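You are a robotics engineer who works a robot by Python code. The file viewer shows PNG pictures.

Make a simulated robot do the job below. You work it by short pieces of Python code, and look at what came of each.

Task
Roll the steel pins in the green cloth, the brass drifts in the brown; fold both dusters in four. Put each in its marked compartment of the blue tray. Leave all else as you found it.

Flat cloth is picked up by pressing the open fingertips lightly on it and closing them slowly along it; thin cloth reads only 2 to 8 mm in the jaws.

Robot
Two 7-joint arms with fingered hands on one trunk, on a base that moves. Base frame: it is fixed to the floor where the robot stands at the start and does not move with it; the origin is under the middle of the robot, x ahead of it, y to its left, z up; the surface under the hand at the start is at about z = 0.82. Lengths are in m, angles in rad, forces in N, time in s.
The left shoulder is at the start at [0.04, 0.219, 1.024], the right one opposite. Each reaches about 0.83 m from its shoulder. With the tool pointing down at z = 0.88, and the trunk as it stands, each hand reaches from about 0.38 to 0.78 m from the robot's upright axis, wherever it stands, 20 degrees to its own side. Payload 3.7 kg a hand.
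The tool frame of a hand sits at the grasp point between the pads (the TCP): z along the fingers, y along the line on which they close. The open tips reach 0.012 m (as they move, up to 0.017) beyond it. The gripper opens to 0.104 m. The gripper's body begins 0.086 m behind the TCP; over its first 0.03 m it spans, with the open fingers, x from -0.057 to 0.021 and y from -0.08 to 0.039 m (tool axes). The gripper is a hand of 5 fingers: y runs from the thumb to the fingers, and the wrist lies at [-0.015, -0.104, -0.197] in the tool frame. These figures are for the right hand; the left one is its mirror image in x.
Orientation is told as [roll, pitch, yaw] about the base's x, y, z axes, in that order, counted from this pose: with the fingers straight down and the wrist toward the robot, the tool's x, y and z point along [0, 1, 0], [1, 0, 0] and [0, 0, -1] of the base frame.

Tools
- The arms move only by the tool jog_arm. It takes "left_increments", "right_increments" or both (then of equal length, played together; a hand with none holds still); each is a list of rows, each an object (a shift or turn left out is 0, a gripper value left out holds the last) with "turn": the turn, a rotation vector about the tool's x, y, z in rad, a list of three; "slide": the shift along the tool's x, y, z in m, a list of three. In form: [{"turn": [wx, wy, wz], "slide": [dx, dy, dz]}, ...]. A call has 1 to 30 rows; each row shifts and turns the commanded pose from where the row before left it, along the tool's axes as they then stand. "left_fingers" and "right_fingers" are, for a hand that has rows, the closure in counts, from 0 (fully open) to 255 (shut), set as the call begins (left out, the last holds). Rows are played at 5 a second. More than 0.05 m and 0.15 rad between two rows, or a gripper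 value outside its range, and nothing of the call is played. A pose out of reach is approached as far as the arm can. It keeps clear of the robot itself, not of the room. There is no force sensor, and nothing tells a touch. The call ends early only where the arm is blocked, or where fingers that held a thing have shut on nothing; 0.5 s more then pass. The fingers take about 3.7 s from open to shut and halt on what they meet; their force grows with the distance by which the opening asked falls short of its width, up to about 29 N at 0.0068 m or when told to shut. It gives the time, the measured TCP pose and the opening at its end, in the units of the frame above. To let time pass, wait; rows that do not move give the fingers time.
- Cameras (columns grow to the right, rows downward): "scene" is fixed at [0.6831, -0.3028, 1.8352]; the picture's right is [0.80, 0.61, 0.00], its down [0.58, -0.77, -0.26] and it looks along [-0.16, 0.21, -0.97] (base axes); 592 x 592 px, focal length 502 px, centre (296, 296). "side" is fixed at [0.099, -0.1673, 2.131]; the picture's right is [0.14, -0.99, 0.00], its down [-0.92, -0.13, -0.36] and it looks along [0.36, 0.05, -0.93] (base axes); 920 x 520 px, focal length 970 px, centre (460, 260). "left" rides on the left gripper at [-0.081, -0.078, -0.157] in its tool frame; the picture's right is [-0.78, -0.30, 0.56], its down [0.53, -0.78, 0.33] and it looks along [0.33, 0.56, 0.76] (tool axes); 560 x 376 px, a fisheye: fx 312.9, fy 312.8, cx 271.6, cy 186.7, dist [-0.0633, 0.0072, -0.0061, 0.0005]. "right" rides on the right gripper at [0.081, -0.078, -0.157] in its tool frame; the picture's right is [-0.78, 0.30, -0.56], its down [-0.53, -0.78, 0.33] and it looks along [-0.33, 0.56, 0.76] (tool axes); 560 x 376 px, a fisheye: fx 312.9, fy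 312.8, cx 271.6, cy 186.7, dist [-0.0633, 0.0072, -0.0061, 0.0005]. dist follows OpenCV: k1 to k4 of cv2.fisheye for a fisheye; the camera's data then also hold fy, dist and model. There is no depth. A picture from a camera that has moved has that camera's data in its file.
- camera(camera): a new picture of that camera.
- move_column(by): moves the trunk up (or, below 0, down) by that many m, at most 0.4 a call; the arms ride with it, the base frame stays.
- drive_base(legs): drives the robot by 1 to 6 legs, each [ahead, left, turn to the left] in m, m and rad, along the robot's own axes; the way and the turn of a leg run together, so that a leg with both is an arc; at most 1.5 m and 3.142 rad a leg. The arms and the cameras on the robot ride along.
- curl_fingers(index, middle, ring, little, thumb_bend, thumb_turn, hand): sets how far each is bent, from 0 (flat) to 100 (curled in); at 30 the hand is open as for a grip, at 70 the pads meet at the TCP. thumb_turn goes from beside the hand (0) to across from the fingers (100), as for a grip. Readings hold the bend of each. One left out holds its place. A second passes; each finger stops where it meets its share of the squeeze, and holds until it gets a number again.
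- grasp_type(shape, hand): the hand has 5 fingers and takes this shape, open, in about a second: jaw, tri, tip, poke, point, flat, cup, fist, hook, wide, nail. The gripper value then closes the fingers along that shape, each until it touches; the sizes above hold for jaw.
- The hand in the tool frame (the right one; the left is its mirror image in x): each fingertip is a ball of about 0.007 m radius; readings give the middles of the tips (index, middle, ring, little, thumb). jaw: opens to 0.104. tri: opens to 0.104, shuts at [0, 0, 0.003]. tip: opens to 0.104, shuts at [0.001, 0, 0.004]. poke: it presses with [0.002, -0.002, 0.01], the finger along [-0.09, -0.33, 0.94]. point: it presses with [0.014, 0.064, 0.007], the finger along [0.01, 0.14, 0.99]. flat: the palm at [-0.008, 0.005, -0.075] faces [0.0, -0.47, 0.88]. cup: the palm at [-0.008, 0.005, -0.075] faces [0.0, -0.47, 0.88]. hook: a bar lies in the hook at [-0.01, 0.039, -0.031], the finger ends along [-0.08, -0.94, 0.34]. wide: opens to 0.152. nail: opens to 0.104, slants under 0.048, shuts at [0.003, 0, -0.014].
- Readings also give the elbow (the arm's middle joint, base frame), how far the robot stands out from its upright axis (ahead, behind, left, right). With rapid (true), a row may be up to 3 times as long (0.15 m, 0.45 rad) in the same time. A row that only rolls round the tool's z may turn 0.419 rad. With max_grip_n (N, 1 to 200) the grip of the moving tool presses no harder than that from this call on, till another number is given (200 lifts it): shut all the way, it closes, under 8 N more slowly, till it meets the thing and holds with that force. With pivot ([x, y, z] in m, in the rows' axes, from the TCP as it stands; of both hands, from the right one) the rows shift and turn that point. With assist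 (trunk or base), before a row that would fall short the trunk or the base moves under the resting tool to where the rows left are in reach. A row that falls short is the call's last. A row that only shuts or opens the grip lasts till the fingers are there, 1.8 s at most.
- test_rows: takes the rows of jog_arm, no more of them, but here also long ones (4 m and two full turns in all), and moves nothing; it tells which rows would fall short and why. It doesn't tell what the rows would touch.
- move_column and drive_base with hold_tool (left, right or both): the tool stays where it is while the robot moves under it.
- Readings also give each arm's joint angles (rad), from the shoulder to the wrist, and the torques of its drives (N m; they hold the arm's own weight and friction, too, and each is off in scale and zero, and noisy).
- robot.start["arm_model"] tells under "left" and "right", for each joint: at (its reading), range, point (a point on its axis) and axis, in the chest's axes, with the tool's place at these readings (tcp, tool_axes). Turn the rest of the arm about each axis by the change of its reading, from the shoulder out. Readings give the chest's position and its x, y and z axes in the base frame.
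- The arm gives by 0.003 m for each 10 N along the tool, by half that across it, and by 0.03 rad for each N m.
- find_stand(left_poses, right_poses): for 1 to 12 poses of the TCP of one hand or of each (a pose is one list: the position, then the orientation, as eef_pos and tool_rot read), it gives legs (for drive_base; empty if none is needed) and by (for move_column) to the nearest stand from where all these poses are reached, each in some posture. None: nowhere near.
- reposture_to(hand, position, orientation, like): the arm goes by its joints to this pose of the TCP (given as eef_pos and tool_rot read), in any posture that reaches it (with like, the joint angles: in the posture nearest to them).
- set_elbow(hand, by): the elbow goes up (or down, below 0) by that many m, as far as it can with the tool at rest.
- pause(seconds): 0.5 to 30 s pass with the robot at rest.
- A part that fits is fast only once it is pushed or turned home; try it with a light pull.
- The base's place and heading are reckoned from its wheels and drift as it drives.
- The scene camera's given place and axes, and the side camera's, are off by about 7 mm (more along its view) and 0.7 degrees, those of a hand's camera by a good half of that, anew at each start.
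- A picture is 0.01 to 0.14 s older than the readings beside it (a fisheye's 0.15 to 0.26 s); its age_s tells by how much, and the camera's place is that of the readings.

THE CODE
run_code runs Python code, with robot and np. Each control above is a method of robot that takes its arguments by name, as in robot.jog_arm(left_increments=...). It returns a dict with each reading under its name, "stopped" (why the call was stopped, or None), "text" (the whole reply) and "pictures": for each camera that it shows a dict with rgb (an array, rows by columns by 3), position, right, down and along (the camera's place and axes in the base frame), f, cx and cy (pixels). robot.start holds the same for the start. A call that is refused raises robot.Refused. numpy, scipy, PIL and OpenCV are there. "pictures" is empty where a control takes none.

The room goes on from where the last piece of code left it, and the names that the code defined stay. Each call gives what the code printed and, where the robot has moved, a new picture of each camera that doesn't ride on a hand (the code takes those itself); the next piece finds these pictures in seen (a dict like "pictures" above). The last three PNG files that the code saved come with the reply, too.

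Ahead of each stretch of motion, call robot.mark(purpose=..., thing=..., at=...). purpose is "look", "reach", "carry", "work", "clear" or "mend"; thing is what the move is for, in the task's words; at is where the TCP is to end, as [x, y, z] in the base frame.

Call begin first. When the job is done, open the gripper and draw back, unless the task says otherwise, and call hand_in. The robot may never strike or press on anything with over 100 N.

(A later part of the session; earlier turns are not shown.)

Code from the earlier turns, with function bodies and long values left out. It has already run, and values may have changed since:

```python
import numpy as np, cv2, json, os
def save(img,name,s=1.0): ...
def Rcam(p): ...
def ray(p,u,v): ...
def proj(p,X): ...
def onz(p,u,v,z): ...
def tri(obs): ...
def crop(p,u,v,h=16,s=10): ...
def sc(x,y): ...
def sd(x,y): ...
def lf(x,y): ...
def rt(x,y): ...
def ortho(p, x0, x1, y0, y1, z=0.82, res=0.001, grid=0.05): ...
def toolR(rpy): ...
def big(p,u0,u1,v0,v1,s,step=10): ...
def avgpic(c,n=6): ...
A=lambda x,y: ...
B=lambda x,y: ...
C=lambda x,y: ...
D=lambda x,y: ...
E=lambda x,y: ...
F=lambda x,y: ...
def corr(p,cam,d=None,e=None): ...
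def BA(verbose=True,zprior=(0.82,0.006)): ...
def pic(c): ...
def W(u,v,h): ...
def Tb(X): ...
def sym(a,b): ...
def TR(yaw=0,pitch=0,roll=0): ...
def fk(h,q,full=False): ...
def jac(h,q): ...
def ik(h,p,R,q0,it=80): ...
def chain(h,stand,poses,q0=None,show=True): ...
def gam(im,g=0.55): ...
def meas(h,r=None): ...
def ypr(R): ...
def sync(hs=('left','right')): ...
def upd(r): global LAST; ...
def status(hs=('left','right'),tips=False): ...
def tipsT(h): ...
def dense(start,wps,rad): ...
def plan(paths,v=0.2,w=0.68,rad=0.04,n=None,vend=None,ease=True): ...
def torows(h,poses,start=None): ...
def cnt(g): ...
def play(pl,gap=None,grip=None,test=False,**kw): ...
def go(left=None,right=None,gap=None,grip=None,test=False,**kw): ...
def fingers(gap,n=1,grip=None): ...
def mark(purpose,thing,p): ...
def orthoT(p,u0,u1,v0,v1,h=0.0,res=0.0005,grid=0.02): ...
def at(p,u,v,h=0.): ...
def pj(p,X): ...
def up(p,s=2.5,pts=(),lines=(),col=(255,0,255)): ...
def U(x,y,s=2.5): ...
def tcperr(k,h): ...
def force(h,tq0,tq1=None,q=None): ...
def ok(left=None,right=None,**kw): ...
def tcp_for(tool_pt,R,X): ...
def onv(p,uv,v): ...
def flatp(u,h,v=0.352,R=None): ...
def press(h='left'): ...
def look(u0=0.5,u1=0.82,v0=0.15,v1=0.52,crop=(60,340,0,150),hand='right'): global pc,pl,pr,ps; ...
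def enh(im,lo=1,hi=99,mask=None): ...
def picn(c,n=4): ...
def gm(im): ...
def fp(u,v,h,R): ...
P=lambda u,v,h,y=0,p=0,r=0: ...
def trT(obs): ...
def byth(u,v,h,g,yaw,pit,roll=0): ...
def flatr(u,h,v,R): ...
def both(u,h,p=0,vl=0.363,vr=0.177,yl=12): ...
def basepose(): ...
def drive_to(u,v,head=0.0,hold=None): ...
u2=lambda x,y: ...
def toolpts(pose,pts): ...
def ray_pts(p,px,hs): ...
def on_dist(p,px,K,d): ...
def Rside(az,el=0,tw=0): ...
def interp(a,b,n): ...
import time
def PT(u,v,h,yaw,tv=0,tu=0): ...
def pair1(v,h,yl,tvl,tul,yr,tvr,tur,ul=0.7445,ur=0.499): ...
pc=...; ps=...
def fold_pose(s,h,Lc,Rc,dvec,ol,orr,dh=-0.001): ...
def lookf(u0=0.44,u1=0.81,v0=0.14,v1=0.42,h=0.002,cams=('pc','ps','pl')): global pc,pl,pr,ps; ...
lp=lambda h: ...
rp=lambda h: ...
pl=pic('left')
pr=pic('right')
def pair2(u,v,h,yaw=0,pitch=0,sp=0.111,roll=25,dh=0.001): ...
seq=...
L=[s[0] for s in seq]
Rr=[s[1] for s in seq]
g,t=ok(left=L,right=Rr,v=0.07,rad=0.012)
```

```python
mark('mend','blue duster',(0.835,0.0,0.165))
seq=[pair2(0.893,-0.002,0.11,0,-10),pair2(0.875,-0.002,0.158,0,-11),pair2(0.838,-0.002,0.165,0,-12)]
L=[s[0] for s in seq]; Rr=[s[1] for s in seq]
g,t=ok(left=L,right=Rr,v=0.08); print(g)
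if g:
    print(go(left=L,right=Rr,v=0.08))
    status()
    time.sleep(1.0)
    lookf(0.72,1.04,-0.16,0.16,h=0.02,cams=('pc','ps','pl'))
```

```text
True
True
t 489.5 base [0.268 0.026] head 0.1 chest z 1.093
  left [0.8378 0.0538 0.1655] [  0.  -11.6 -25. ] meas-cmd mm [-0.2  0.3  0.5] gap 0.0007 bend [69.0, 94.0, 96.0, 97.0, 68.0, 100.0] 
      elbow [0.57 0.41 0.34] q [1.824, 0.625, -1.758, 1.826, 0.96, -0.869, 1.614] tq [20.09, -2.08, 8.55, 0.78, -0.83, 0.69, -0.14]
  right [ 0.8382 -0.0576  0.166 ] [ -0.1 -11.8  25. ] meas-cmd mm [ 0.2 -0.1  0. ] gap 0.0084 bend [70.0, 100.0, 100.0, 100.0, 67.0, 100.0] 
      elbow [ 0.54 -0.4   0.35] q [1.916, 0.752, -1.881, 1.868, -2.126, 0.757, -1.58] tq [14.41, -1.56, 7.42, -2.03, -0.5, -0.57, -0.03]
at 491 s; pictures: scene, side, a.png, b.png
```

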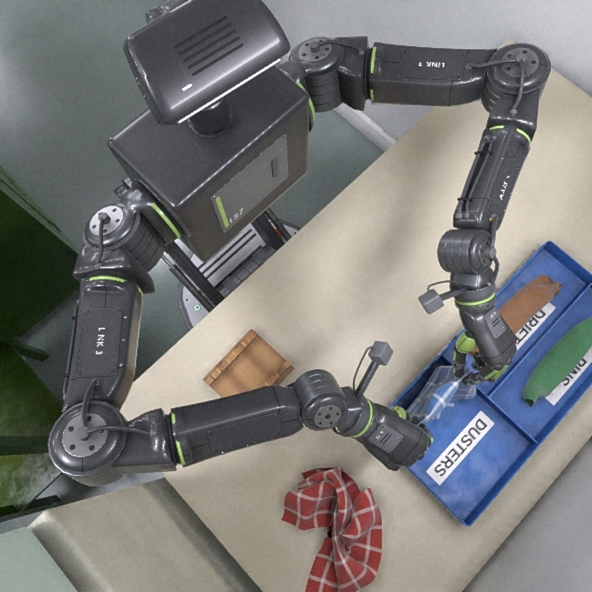

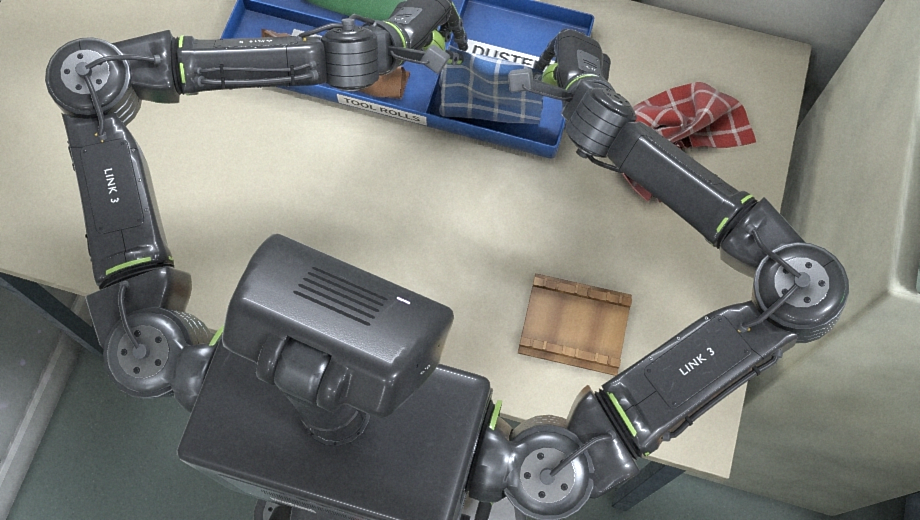

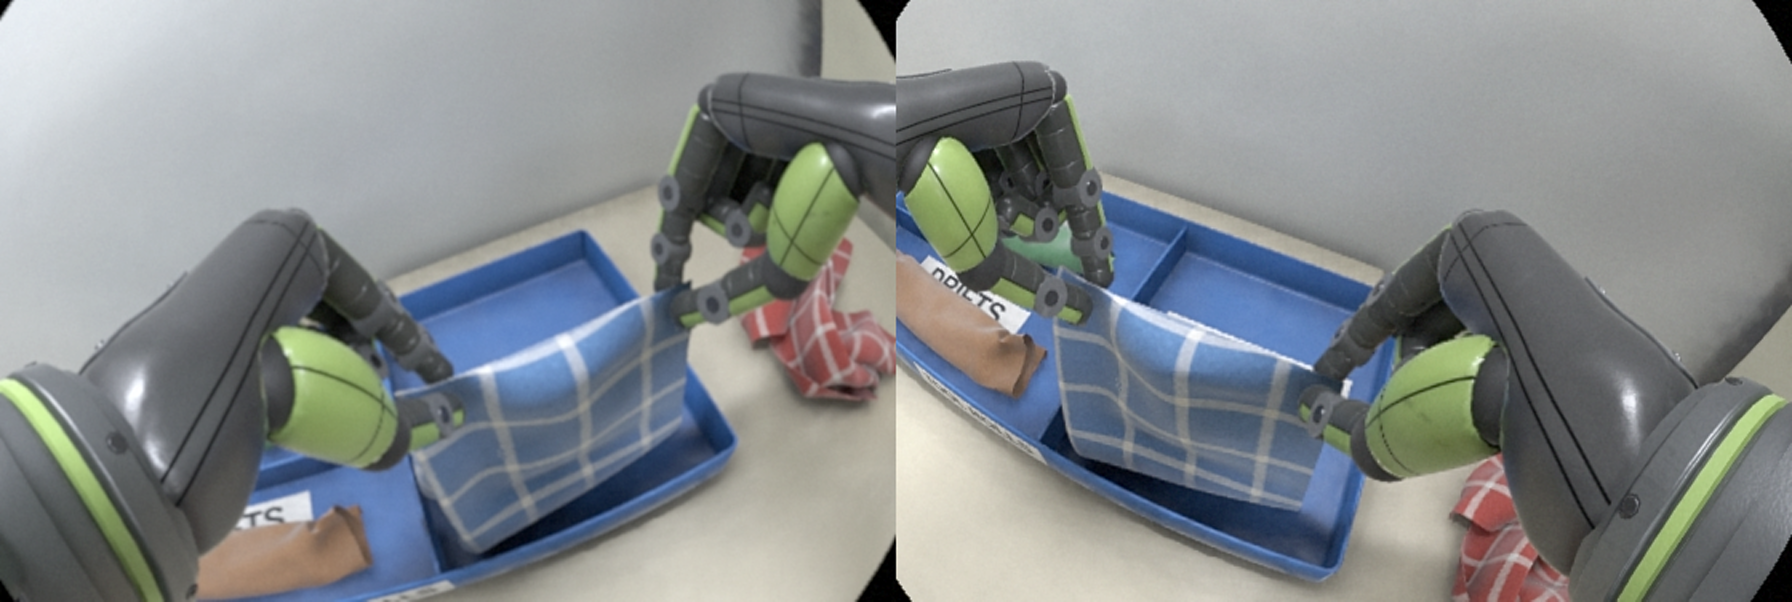

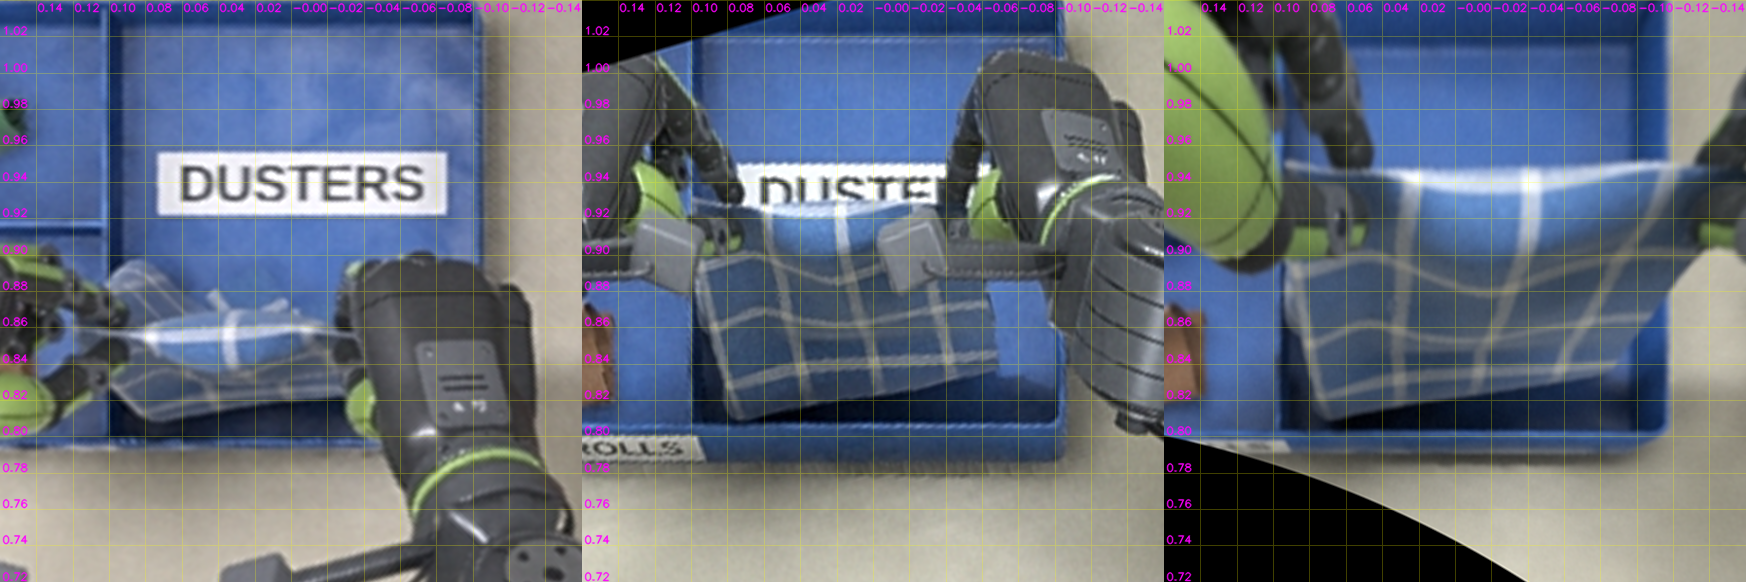

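```python
st_=(0.268,0.026,1.093,0.1)
back=[pair2(0.815,0.0,0.19,0,-9),pair2(0.765,0.003,0.19,0,-5),pair2(0.738,0.003,0.165,0,-2)]
fwd=[pair2(0.785,0.0,0.152,0,-2),pair2(0.85,-0.002,0.125,0,-2),pair2(0.90,-0.002,0.092,0,-2),pair2(0.94,-0.002,0.06,0,-2)]
fin2=[pair2(0.974,-0.002,0.026,0,-1)]
seq=back+fwd+fin2
chain('left',st_,[s[0] for s in seq]); chain('right',st_,[s[1] for s in seq])
print(ok(left=[s[0] for s in seq],right=[s[1] for s in seq],v=0.1))
save(big(ps,700,920,150,420,4,20),'a.png')
```

```text
left [0.815 0.056 0.19 ] err 0.000 margin 0.65 [ 1.73  0.64 -1.54  1.86  1.04 -1.04  1.51] elbow [0.57 0.42 0.32]
   left [0.765 0.058 0.19 ] err 0.000 margin 0.50 [ 1.71  0.69 -1.46  2.01  1.09 -1.17  1.57] elbow [0.56 0.43 0.31]
   left [0.738 0.058 0.165] err 0.000 margin 0.42 [ 1.65  0.71 -1.45  2.1   1.07 -1.21  1.62] elbow [0.56 0.44 0.29]
   left [0.785 0.056 0.152] err 0.000 margin 0.59 [ 1.58  0.65 -1.43  1.92  1.05 -1.16  1.5 ] elbow [0.57 0.42 0.28]
   left [0.85  0.054 0.125] err 0.000 margin 0.87 [ 1.49  0.55 -1.4   1.65  1.04 -1.06  1.32] elbow [0.59 0.4  0.25]
   left [0.9   0.054 0.092] err 0.000 margin 0.86 [ 1.41  0.46 -1.36  1.4   1.05 -0.97  1.15] elbow [0.6  0.37 0.23]
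   left [0.94  0.054 0.06 ] err 0.000 margin 0.75 [ 1.35  0.35 -1.32  1.15  1.07 -0.88  0.98] elbow [0.6  0.34 0.21]
   left [0.974 0.054 0.026] err 0.000 margin 0.62 [ 1.32  0.21 -1.28  0.84  1.15 -0.81  0.76] elbow [0.61 0.3  0.2 ]
   right [ 0.815 -0.056  0.191] err 0.000 margin 0.61 [ 1.81  0.8  -1.64  1.91 -2.02  0.93 -1.71] elbow [ 0.54 -0.4   0.33]
   right [ 0.765 -0.052  0.191] err 0.000 margin 0.46 [ 1.79  0.85 -1.56  2.05 -1.97  1.06 -1.66] elbow [ 0.53 -0.42  0.32]
   right [ 0.738 -0.052  0.166] err 0.000 margin 0.38 [ 1.73  0.88 -1.54  2.14 -2.    1.1  -1.6 ] elbow [ 0.52 -0.42  0.31]
   right [ 0.785 -0.056  0.153] err 0.000 margin 0.55 [ 1.67  0.82 -1.54  1.96 -1.99  1.03 -1.72] elbow [ 0.54 -0.41  0.3 ]
   right [ 0.85  -0.058  0.126] err 0.000 margin 0.82 [ 1.62  0.72 -1.57  1.69 -1.96  0.91 -1.88] elbow [ 0.56 -0.39  0.29]
   right [ 0.9   -0.058  0.093] err 0.000 margin 0.95 [ 1.57  0.61 -1.61  1.44 -1.9   0.8  -2.02] elbow [ 0.58 -0.36  0.27]
   right [ 0.94  -0.058  0.061] err 0.000 margin 0.82 [ 1.52  0.5  -1.63  1.2  -1.81  0.71 -2.19] elbow [ 0.59 -0.33  0.26]
   right [ 0.974 -0.058  0.027] err 0.000 margin 0.57 [ 1.44  0.37 -1.59  0.91 -1.67  0.67 -2.43] elbow [ 0.61 -0.29  0.23]
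(True, 'every row is in reach')
at 491 s; pictures: scene, side, a.png
```

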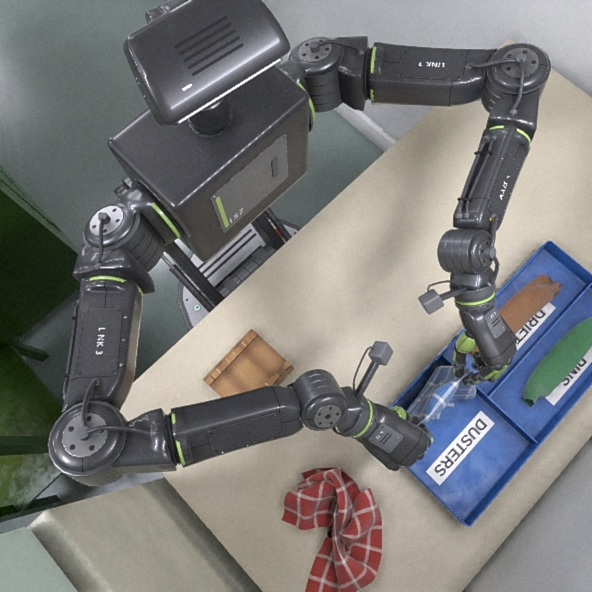

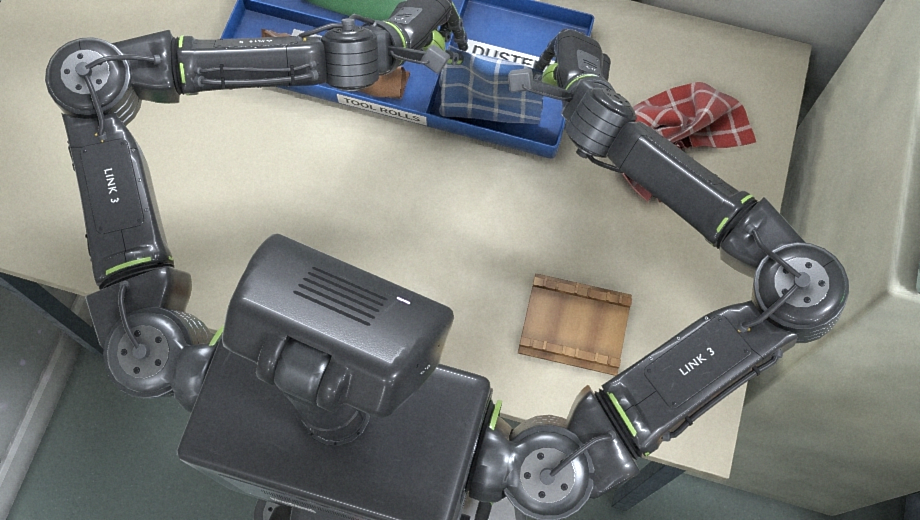

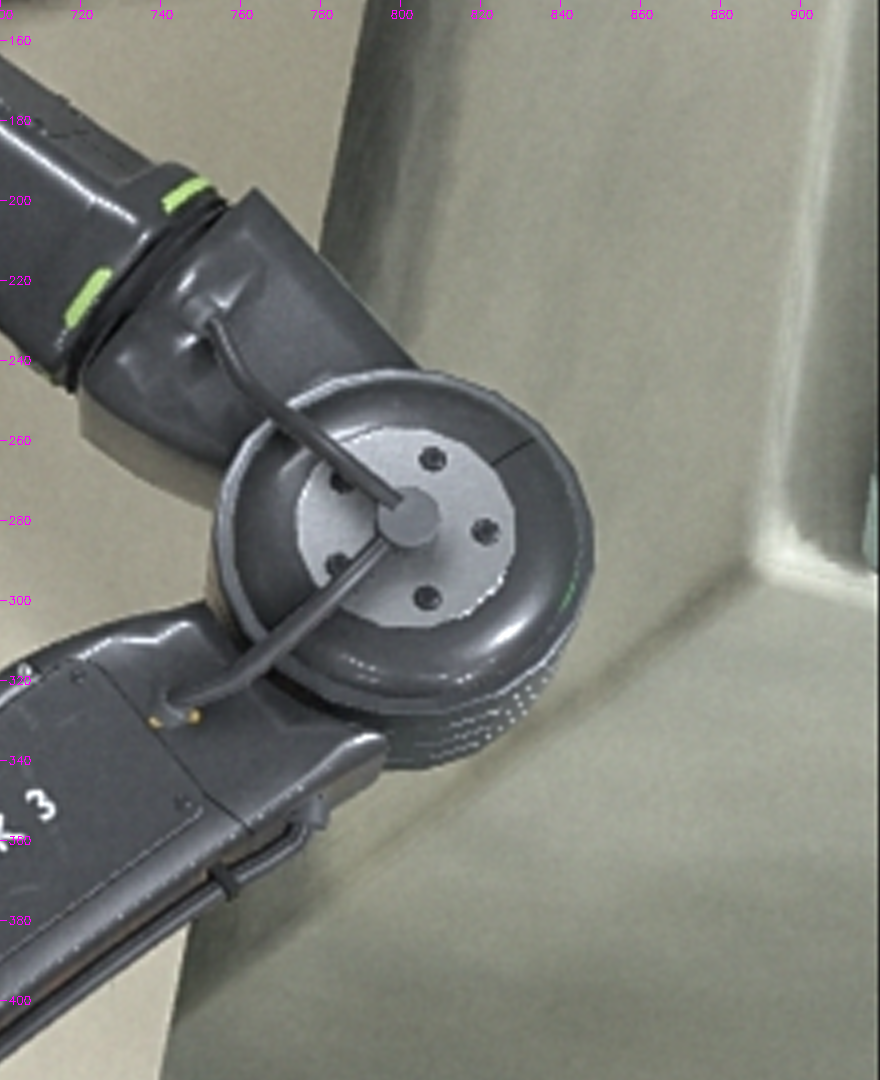

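```python
back=[pair2(0.815,0.003,0.19,0,-9),pair2(0.765,0.008,0.19,0,-5),pair2(0.74,0.008,0.165,0,-2)]
fwd=[pair2(0.785,0.003,0.152,0,-2),pair2(0.85,-0.002,0.125,0,-2),pair2(0.90,-0.002,0.092,0,-2),pair2(0.94,-0.002,0.06,0,-2)]
print(go(left=[s[0] for s in back],right=[s[1] for s in back],v=0.10))
status()
mark('carry','blue duster',(0.974,0.0,0.026))
print(go(left=[s[0] for s in fwd],right=[s[1] for s in fwd],v=0.08))
status()
lookf(0.74,1.06,-0.16,0.16,h=0.008,cams=('pc','ps','pl'))
```

```text
True
t 492.9 base [0.268 0.026] head 0.1 chest z 1.092
  left [0.7394 0.064  0.1654] [ -0.1  -1.7 -25. ] meas-cmd mm [-0.6  0.5  0.4] gap 0.0007 bend [70.0, 94.0, 96.0, 97.0, 68.0, 100.0] 
      elbow [0.54 0.44 0.35] q [1.911, 0.737, -1.74, 2.103, 1.152, -1.019, 1.693] tq [18.35, -2.3, 7.4, 0.87, -0.77, 0.63, -0.19]
  right [ 0.7402 -0.0474  0.166 ] [ 0.1 -1.9 25.1] meas-cmd mm [0.2 0.1 0. ] gap 0.0084 bend [70.0, 100.0, 100.0, 100.0, 67.0, 100.0] 
      elbow [ 0.52 -0.41  0.37] q [2.019, 0.82, -1.868, 2.129, -1.95, 0.923, -1.491] tq [12.94, -1.84, 6.81, -2.17, -0.59, -0.44, -0.01]
True
t 496.6 base [0.268 0.026] head 0.1 chest z 1.092
  left [0.94   0.0543 0.0602] [ -0.   -2.  -24.9] meas-cmd mm [-0.   0.8  0.2] gap 0.0007 bend [70.0, 94.0, 96.0, 97.0, 68.0, 100.0] 
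      elbow [0.61 0.34 0.28] q [1.609, 0.375, -1.789, 1.176, 1.339, -0.653, 1.117] tq [25.53, -1.24, 7.08, 1.55, -0.49, 1.09, -0.03]
  right [ 0.9396 -0.0577  0.0614] [ 0.1 -1.8 25.1] meas-cmd mm [-0.4 -0.2  0.4] gap 0.0084 bend [70.0, 100.0, 100.0, 100.0, 67.0, 100.0] 
      elbow [ 0.6  -0.33  0.29] q [1.662, 0.483, -1.874, 1.218, -1.674, 0.59, -2.129] tq [19.0, 0.32, 6.65, -1.5, -0.26, -0.82, 0.02]
at 497 s; pictures: scene, side, a.png, b.png
```

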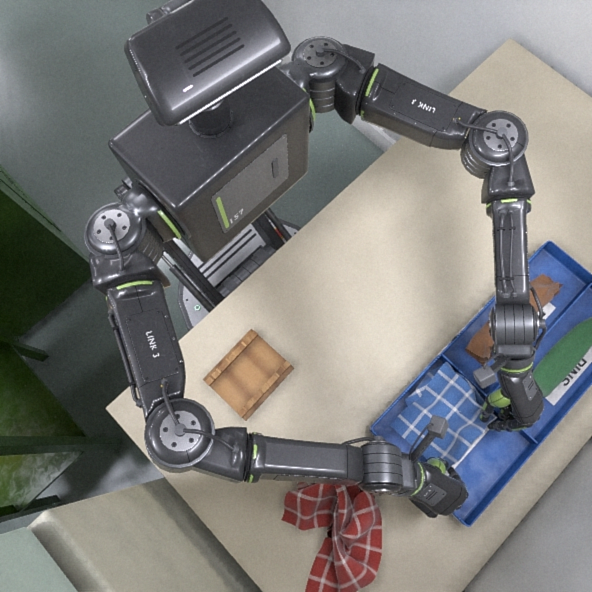

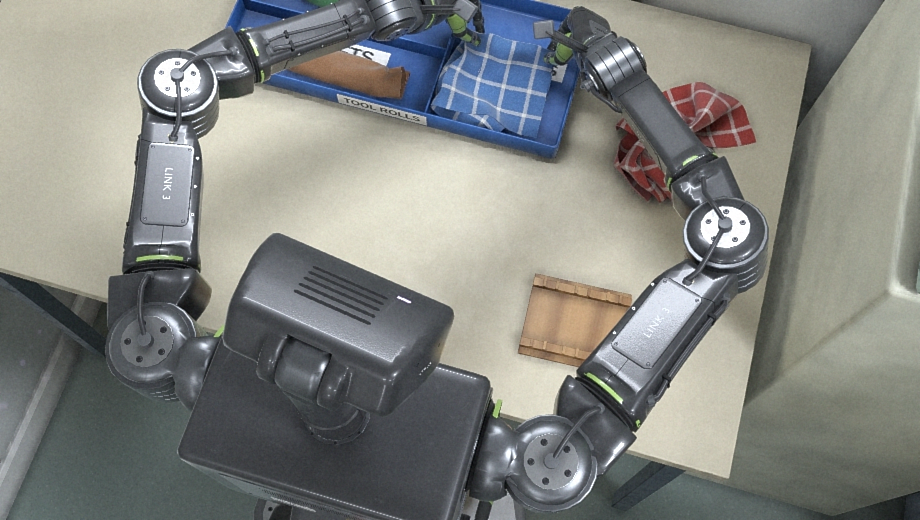

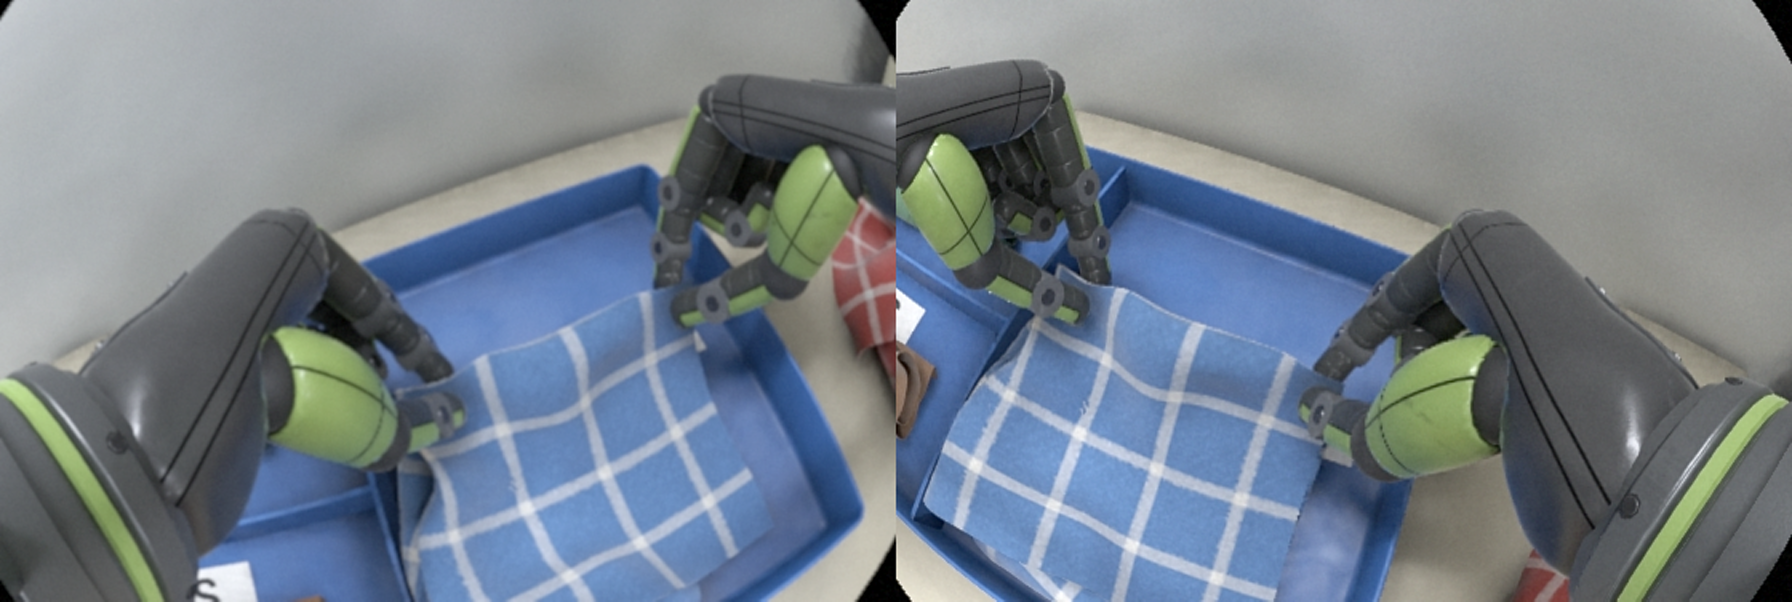

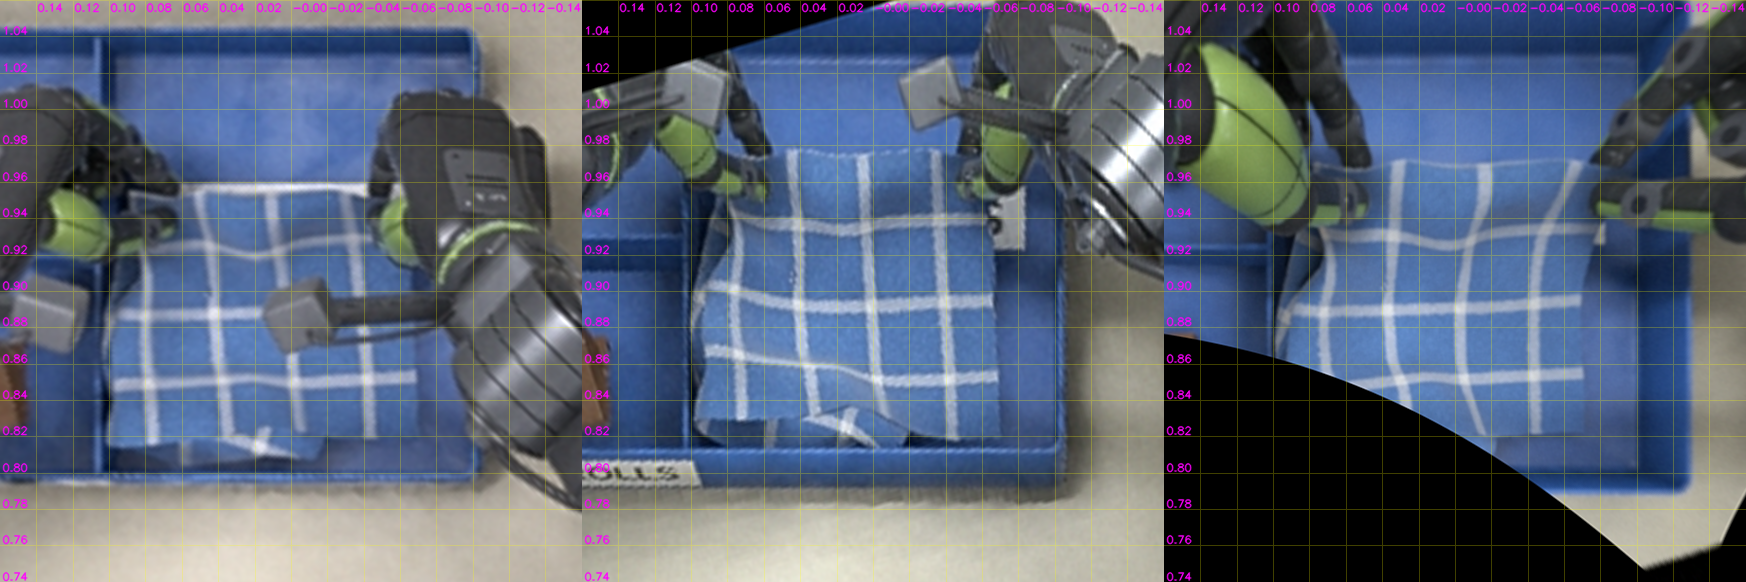

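```python
ps=picn('side',4); pc=picn('scene',4)
save(big(ps,420,570,20,150,8,10),'a.png')
save(big(pc,385,510,350,475,8,10),'b.png')
save(big(pr,0,300,160,376,4,10),'c.png')
```

```text
at 497 s; pictures: a.png, b.png, c.png
```

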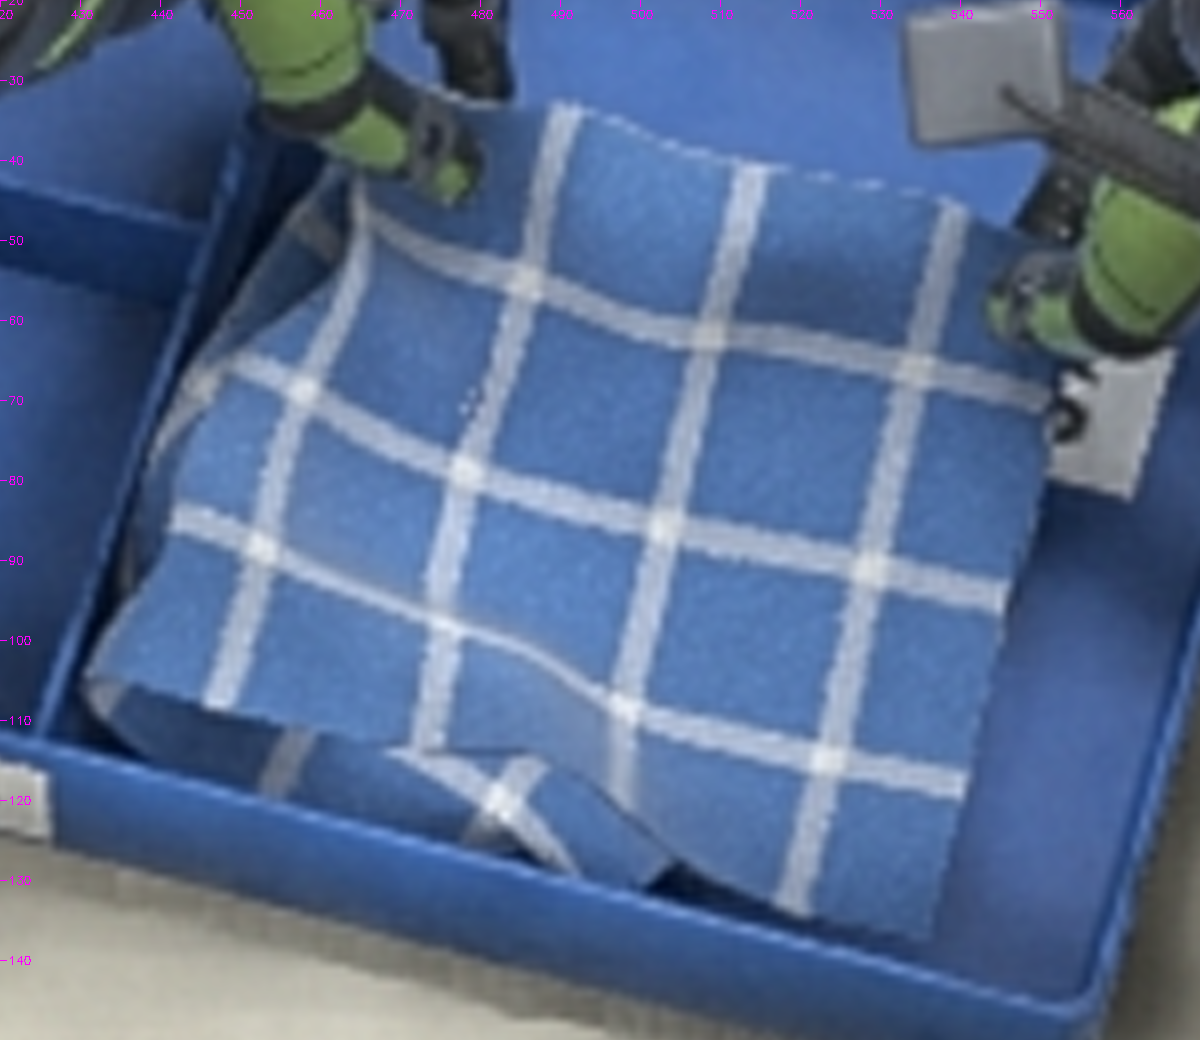

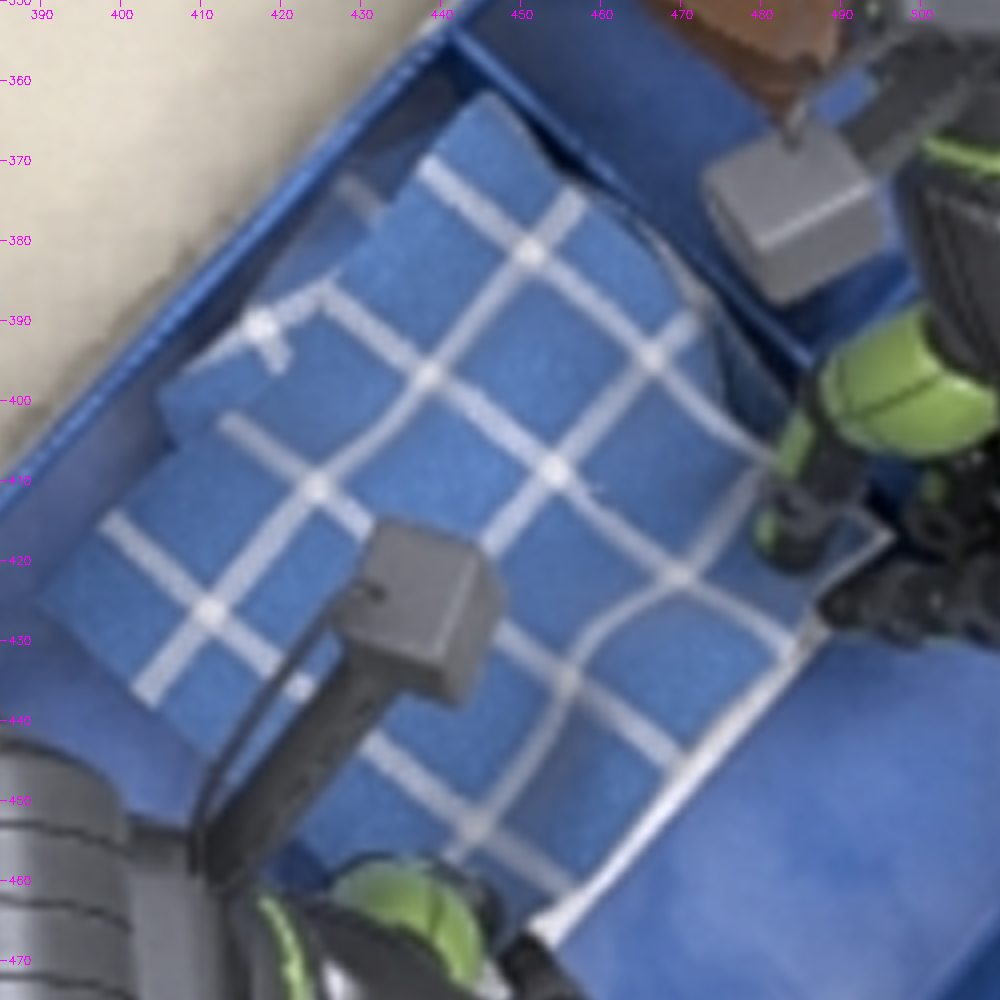

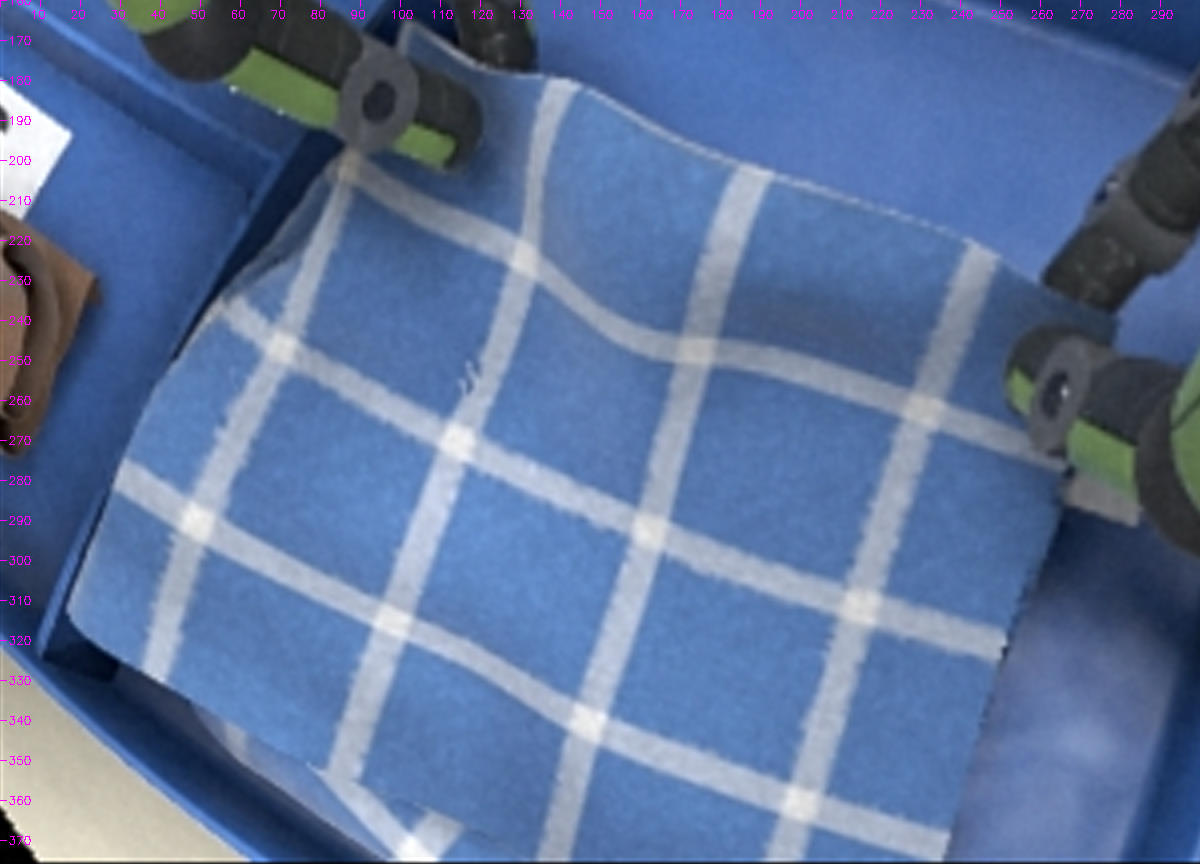

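```python
s_=[pair2(0.965,-0.006,0.042,0,-1.5),pair2(0.988,-0.008,0.03,0,-1)]
print(go(left=[s[0] for s in s_],right=[s[1] for s in s_],v=0.06))
status()
for h in ('left','right'): t_=tipsT(h); print(h,'tip dist',np.linalg.norm(t_[0]-t_[4]))
ps=picn('side',4); pc=picn('scene',4); pl=pic('left'); pr=pic('right')
save(big(ps,420,590,0,150,7,10),'a.png')
save(big(pc,385,530,350,500,7,10),'b.png')
save(np.hstack([gam(pl['rgb'],0.8),gam(pr['rgb'],0.8)]),'c.png',1.6)
```

```text
True
t 498.4 base [0.268 0.026] head 0.1 chest z 1.092
  left [0.9884 0.0486 0.03  ] [ -0.1  -1.2 -24.8] meas-cmd mm [0.4 1.1 0. ] gap 0.0007 bend [69.0, 94.0, 96.0, 97.0, 68.0, 100.0] 
      elbow [0.62 0.28 0.24] q [1.489, 0.185, -1.679, 0.742, 1.539, -0.649, 0.735] tq [27.46, -0.95, 5.8, 2.91, -0.43, 1.26, -0.16]
  right [ 0.9885 -0.0639  0.0311] [ 0.1 -1.  24.8] meas-cmd mm [ 0.5 -0.4  0.1] gap 0.0084 bend [70.0, 100.0, 100.0, 100.0, 67.0, 100.0] 
      elbow [ 0.61 -0.28  0.25] q [1.522, 0.325, -1.752, 0.817, -1.457, 0.618, -2.519] tq [20.1, 0.22, 5.48, -0.77, -0.09, -0.86, 0.03]
left tip dist 0.018830029208686767
right tip dist 0.015537696096912126
at 498 s; pictures: scene, side, a.png, b.png, c.png
```

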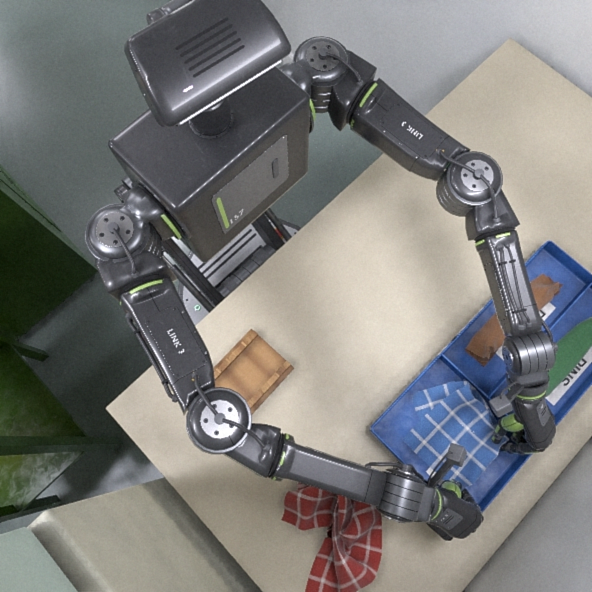

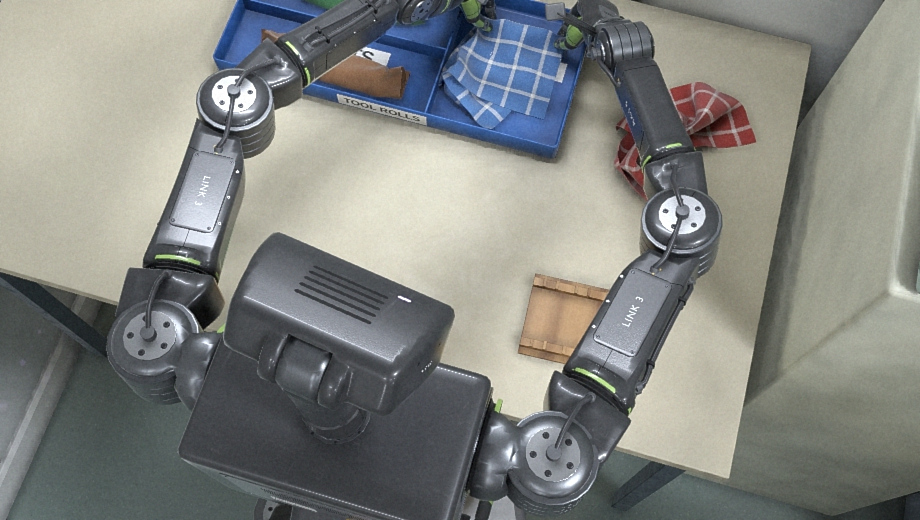

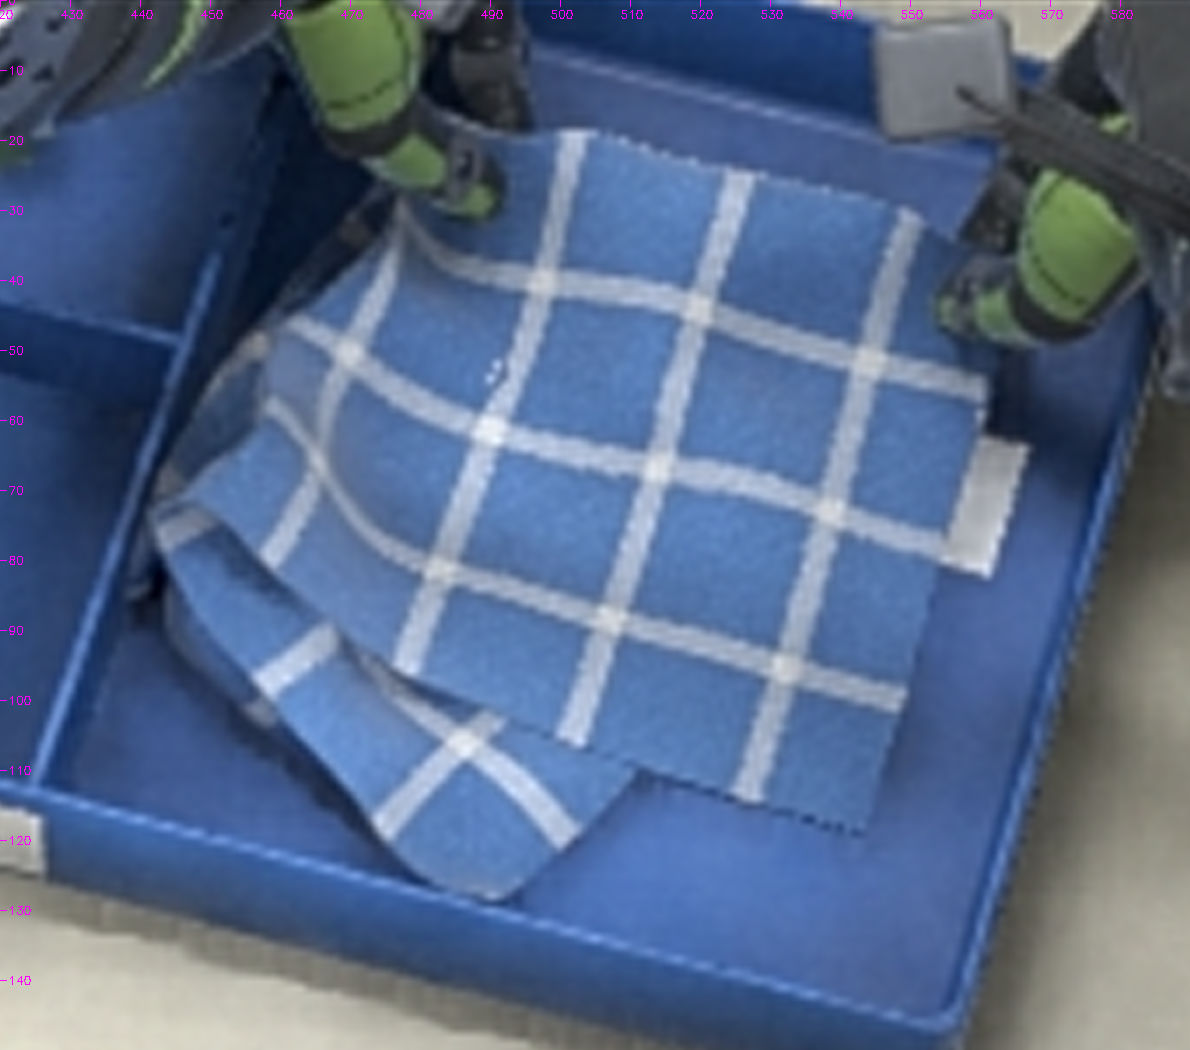

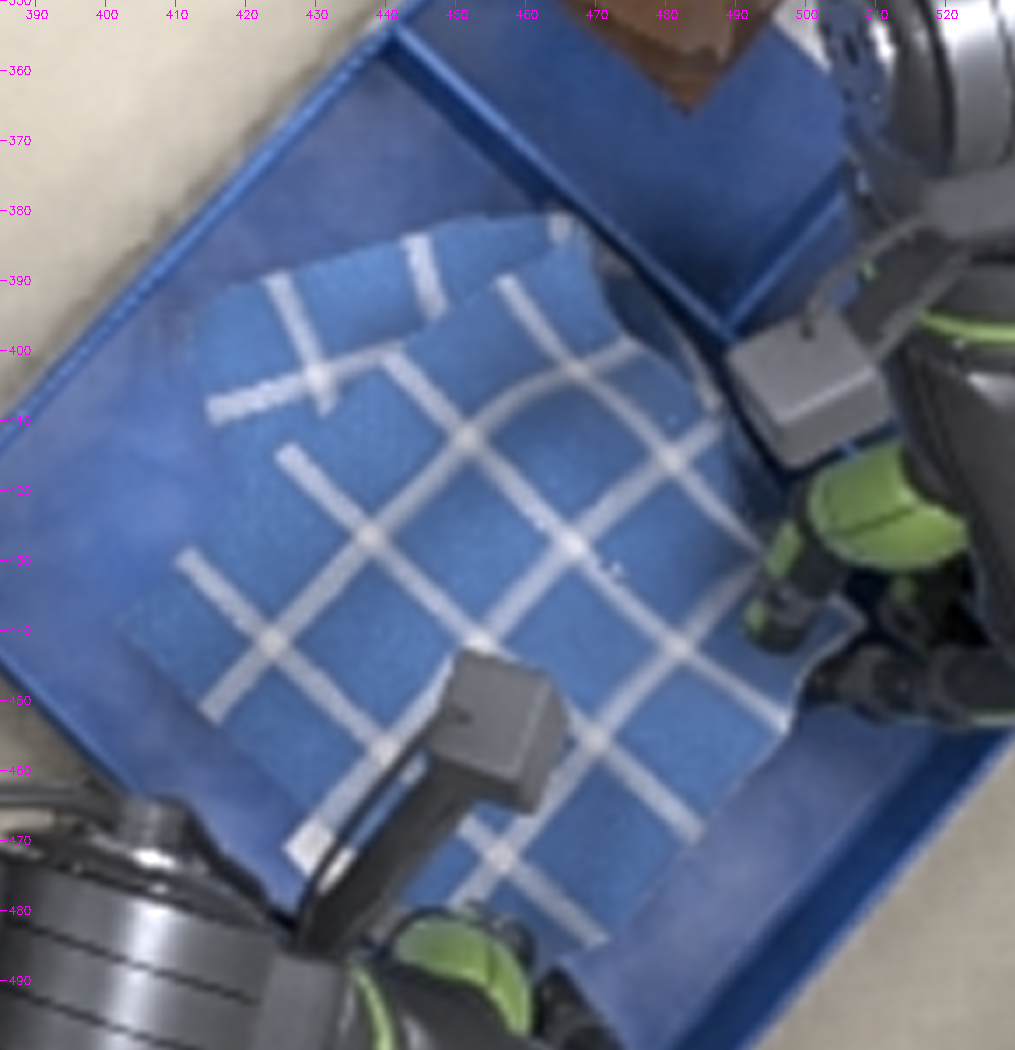

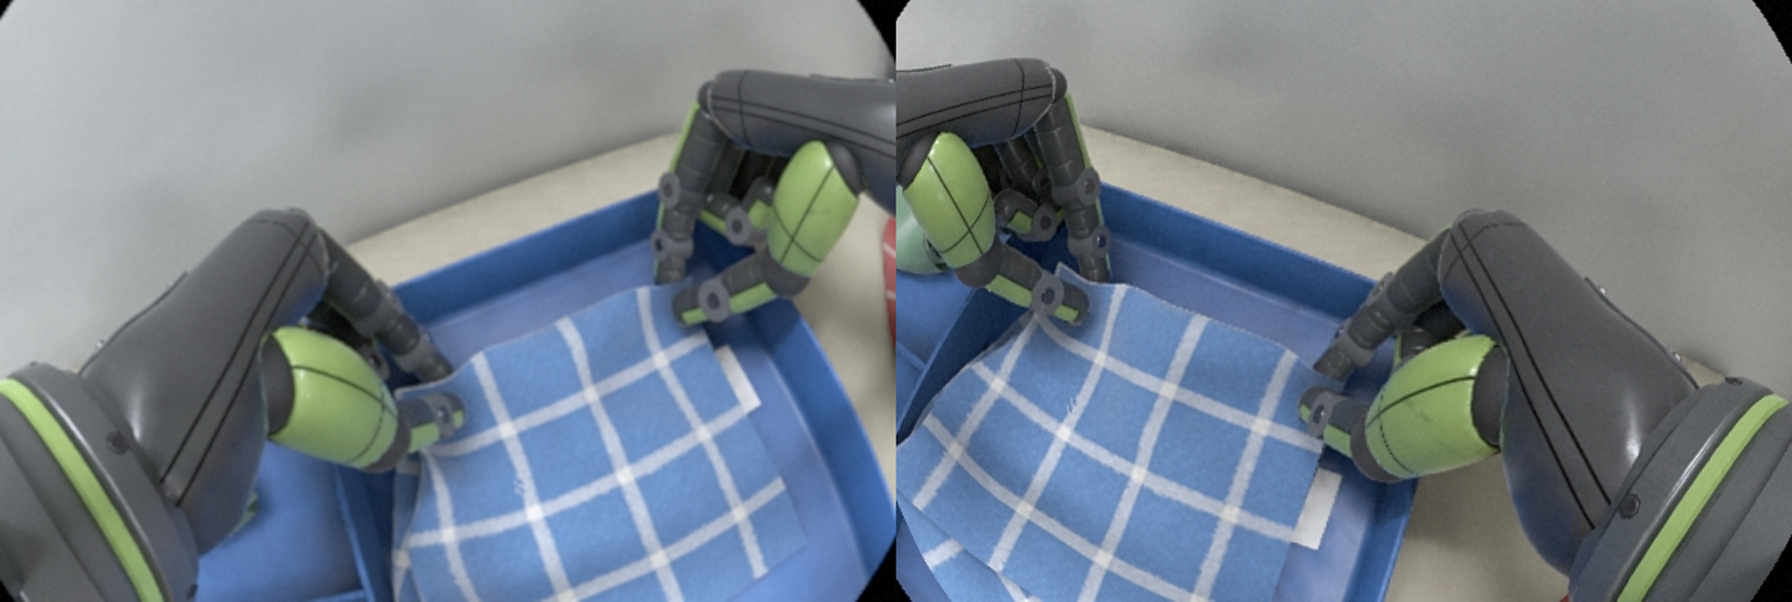

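```python
for k,(a,b) in {'x11':((430.5,404),(486.5,106)),'eA':((414.5,409),(502,120)),'eB':((424,389.5),(474.5,118.5)),'eB2':((444,384),(457,97.5)),'corner':((411.5,394),(489,128.5)),'topK':((401,439),(543,119)),'top e':((428,415),(502,106)),'top e2':((441,401),(478,96))}.items():
    print(k,trT([(pc,a),(ps,b)]),np.round(at(pc,*a,0.006),4),np.round(at(ps,*b,0.006),4))
```

```text
x11 [0.8496 0.0161 0.0089] [0.8495 0.0168 0.006 ] [0.8516 0.0163 0.006 ]
eA [ 0.8344 -0.0127  0.0064] [ 0.8341 -0.0126  0.006 ] [ 0.835  -0.0128  0.006 ]
eB [0.8217 0.0271 0.0126] [0.822  0.0288 0.006 ] [0.8257 0.0279 0.006 ]
eB2 [0.8404 0.0597 0.0274] [0.8425 0.0649 0.006 ] [0.8531 0.0637 0.006 ]
corner [0.8099 0.0018 0.0161] [0.8106 0.0047 0.006 ] [0.8154 0.0022 0.006 ]
topK [ 0.8542 -0.0725  0.0053] [ 0.8536 -0.073   0.006 ] [ 0.8543 -0.072   0.006 ]
top e [ 0.8604 -0.0039  0.0028] [ 0.86   -0.0024  0.006 ] [ 0.8583 -0.0063  0.006 ]
top e2 [0.859  0.0329 0.0156] [0.8601 0.0358 0.006 ] [0.8647 0.0336 0.006 ]
at 498 s; pictures: none, as the robot has not moved
```

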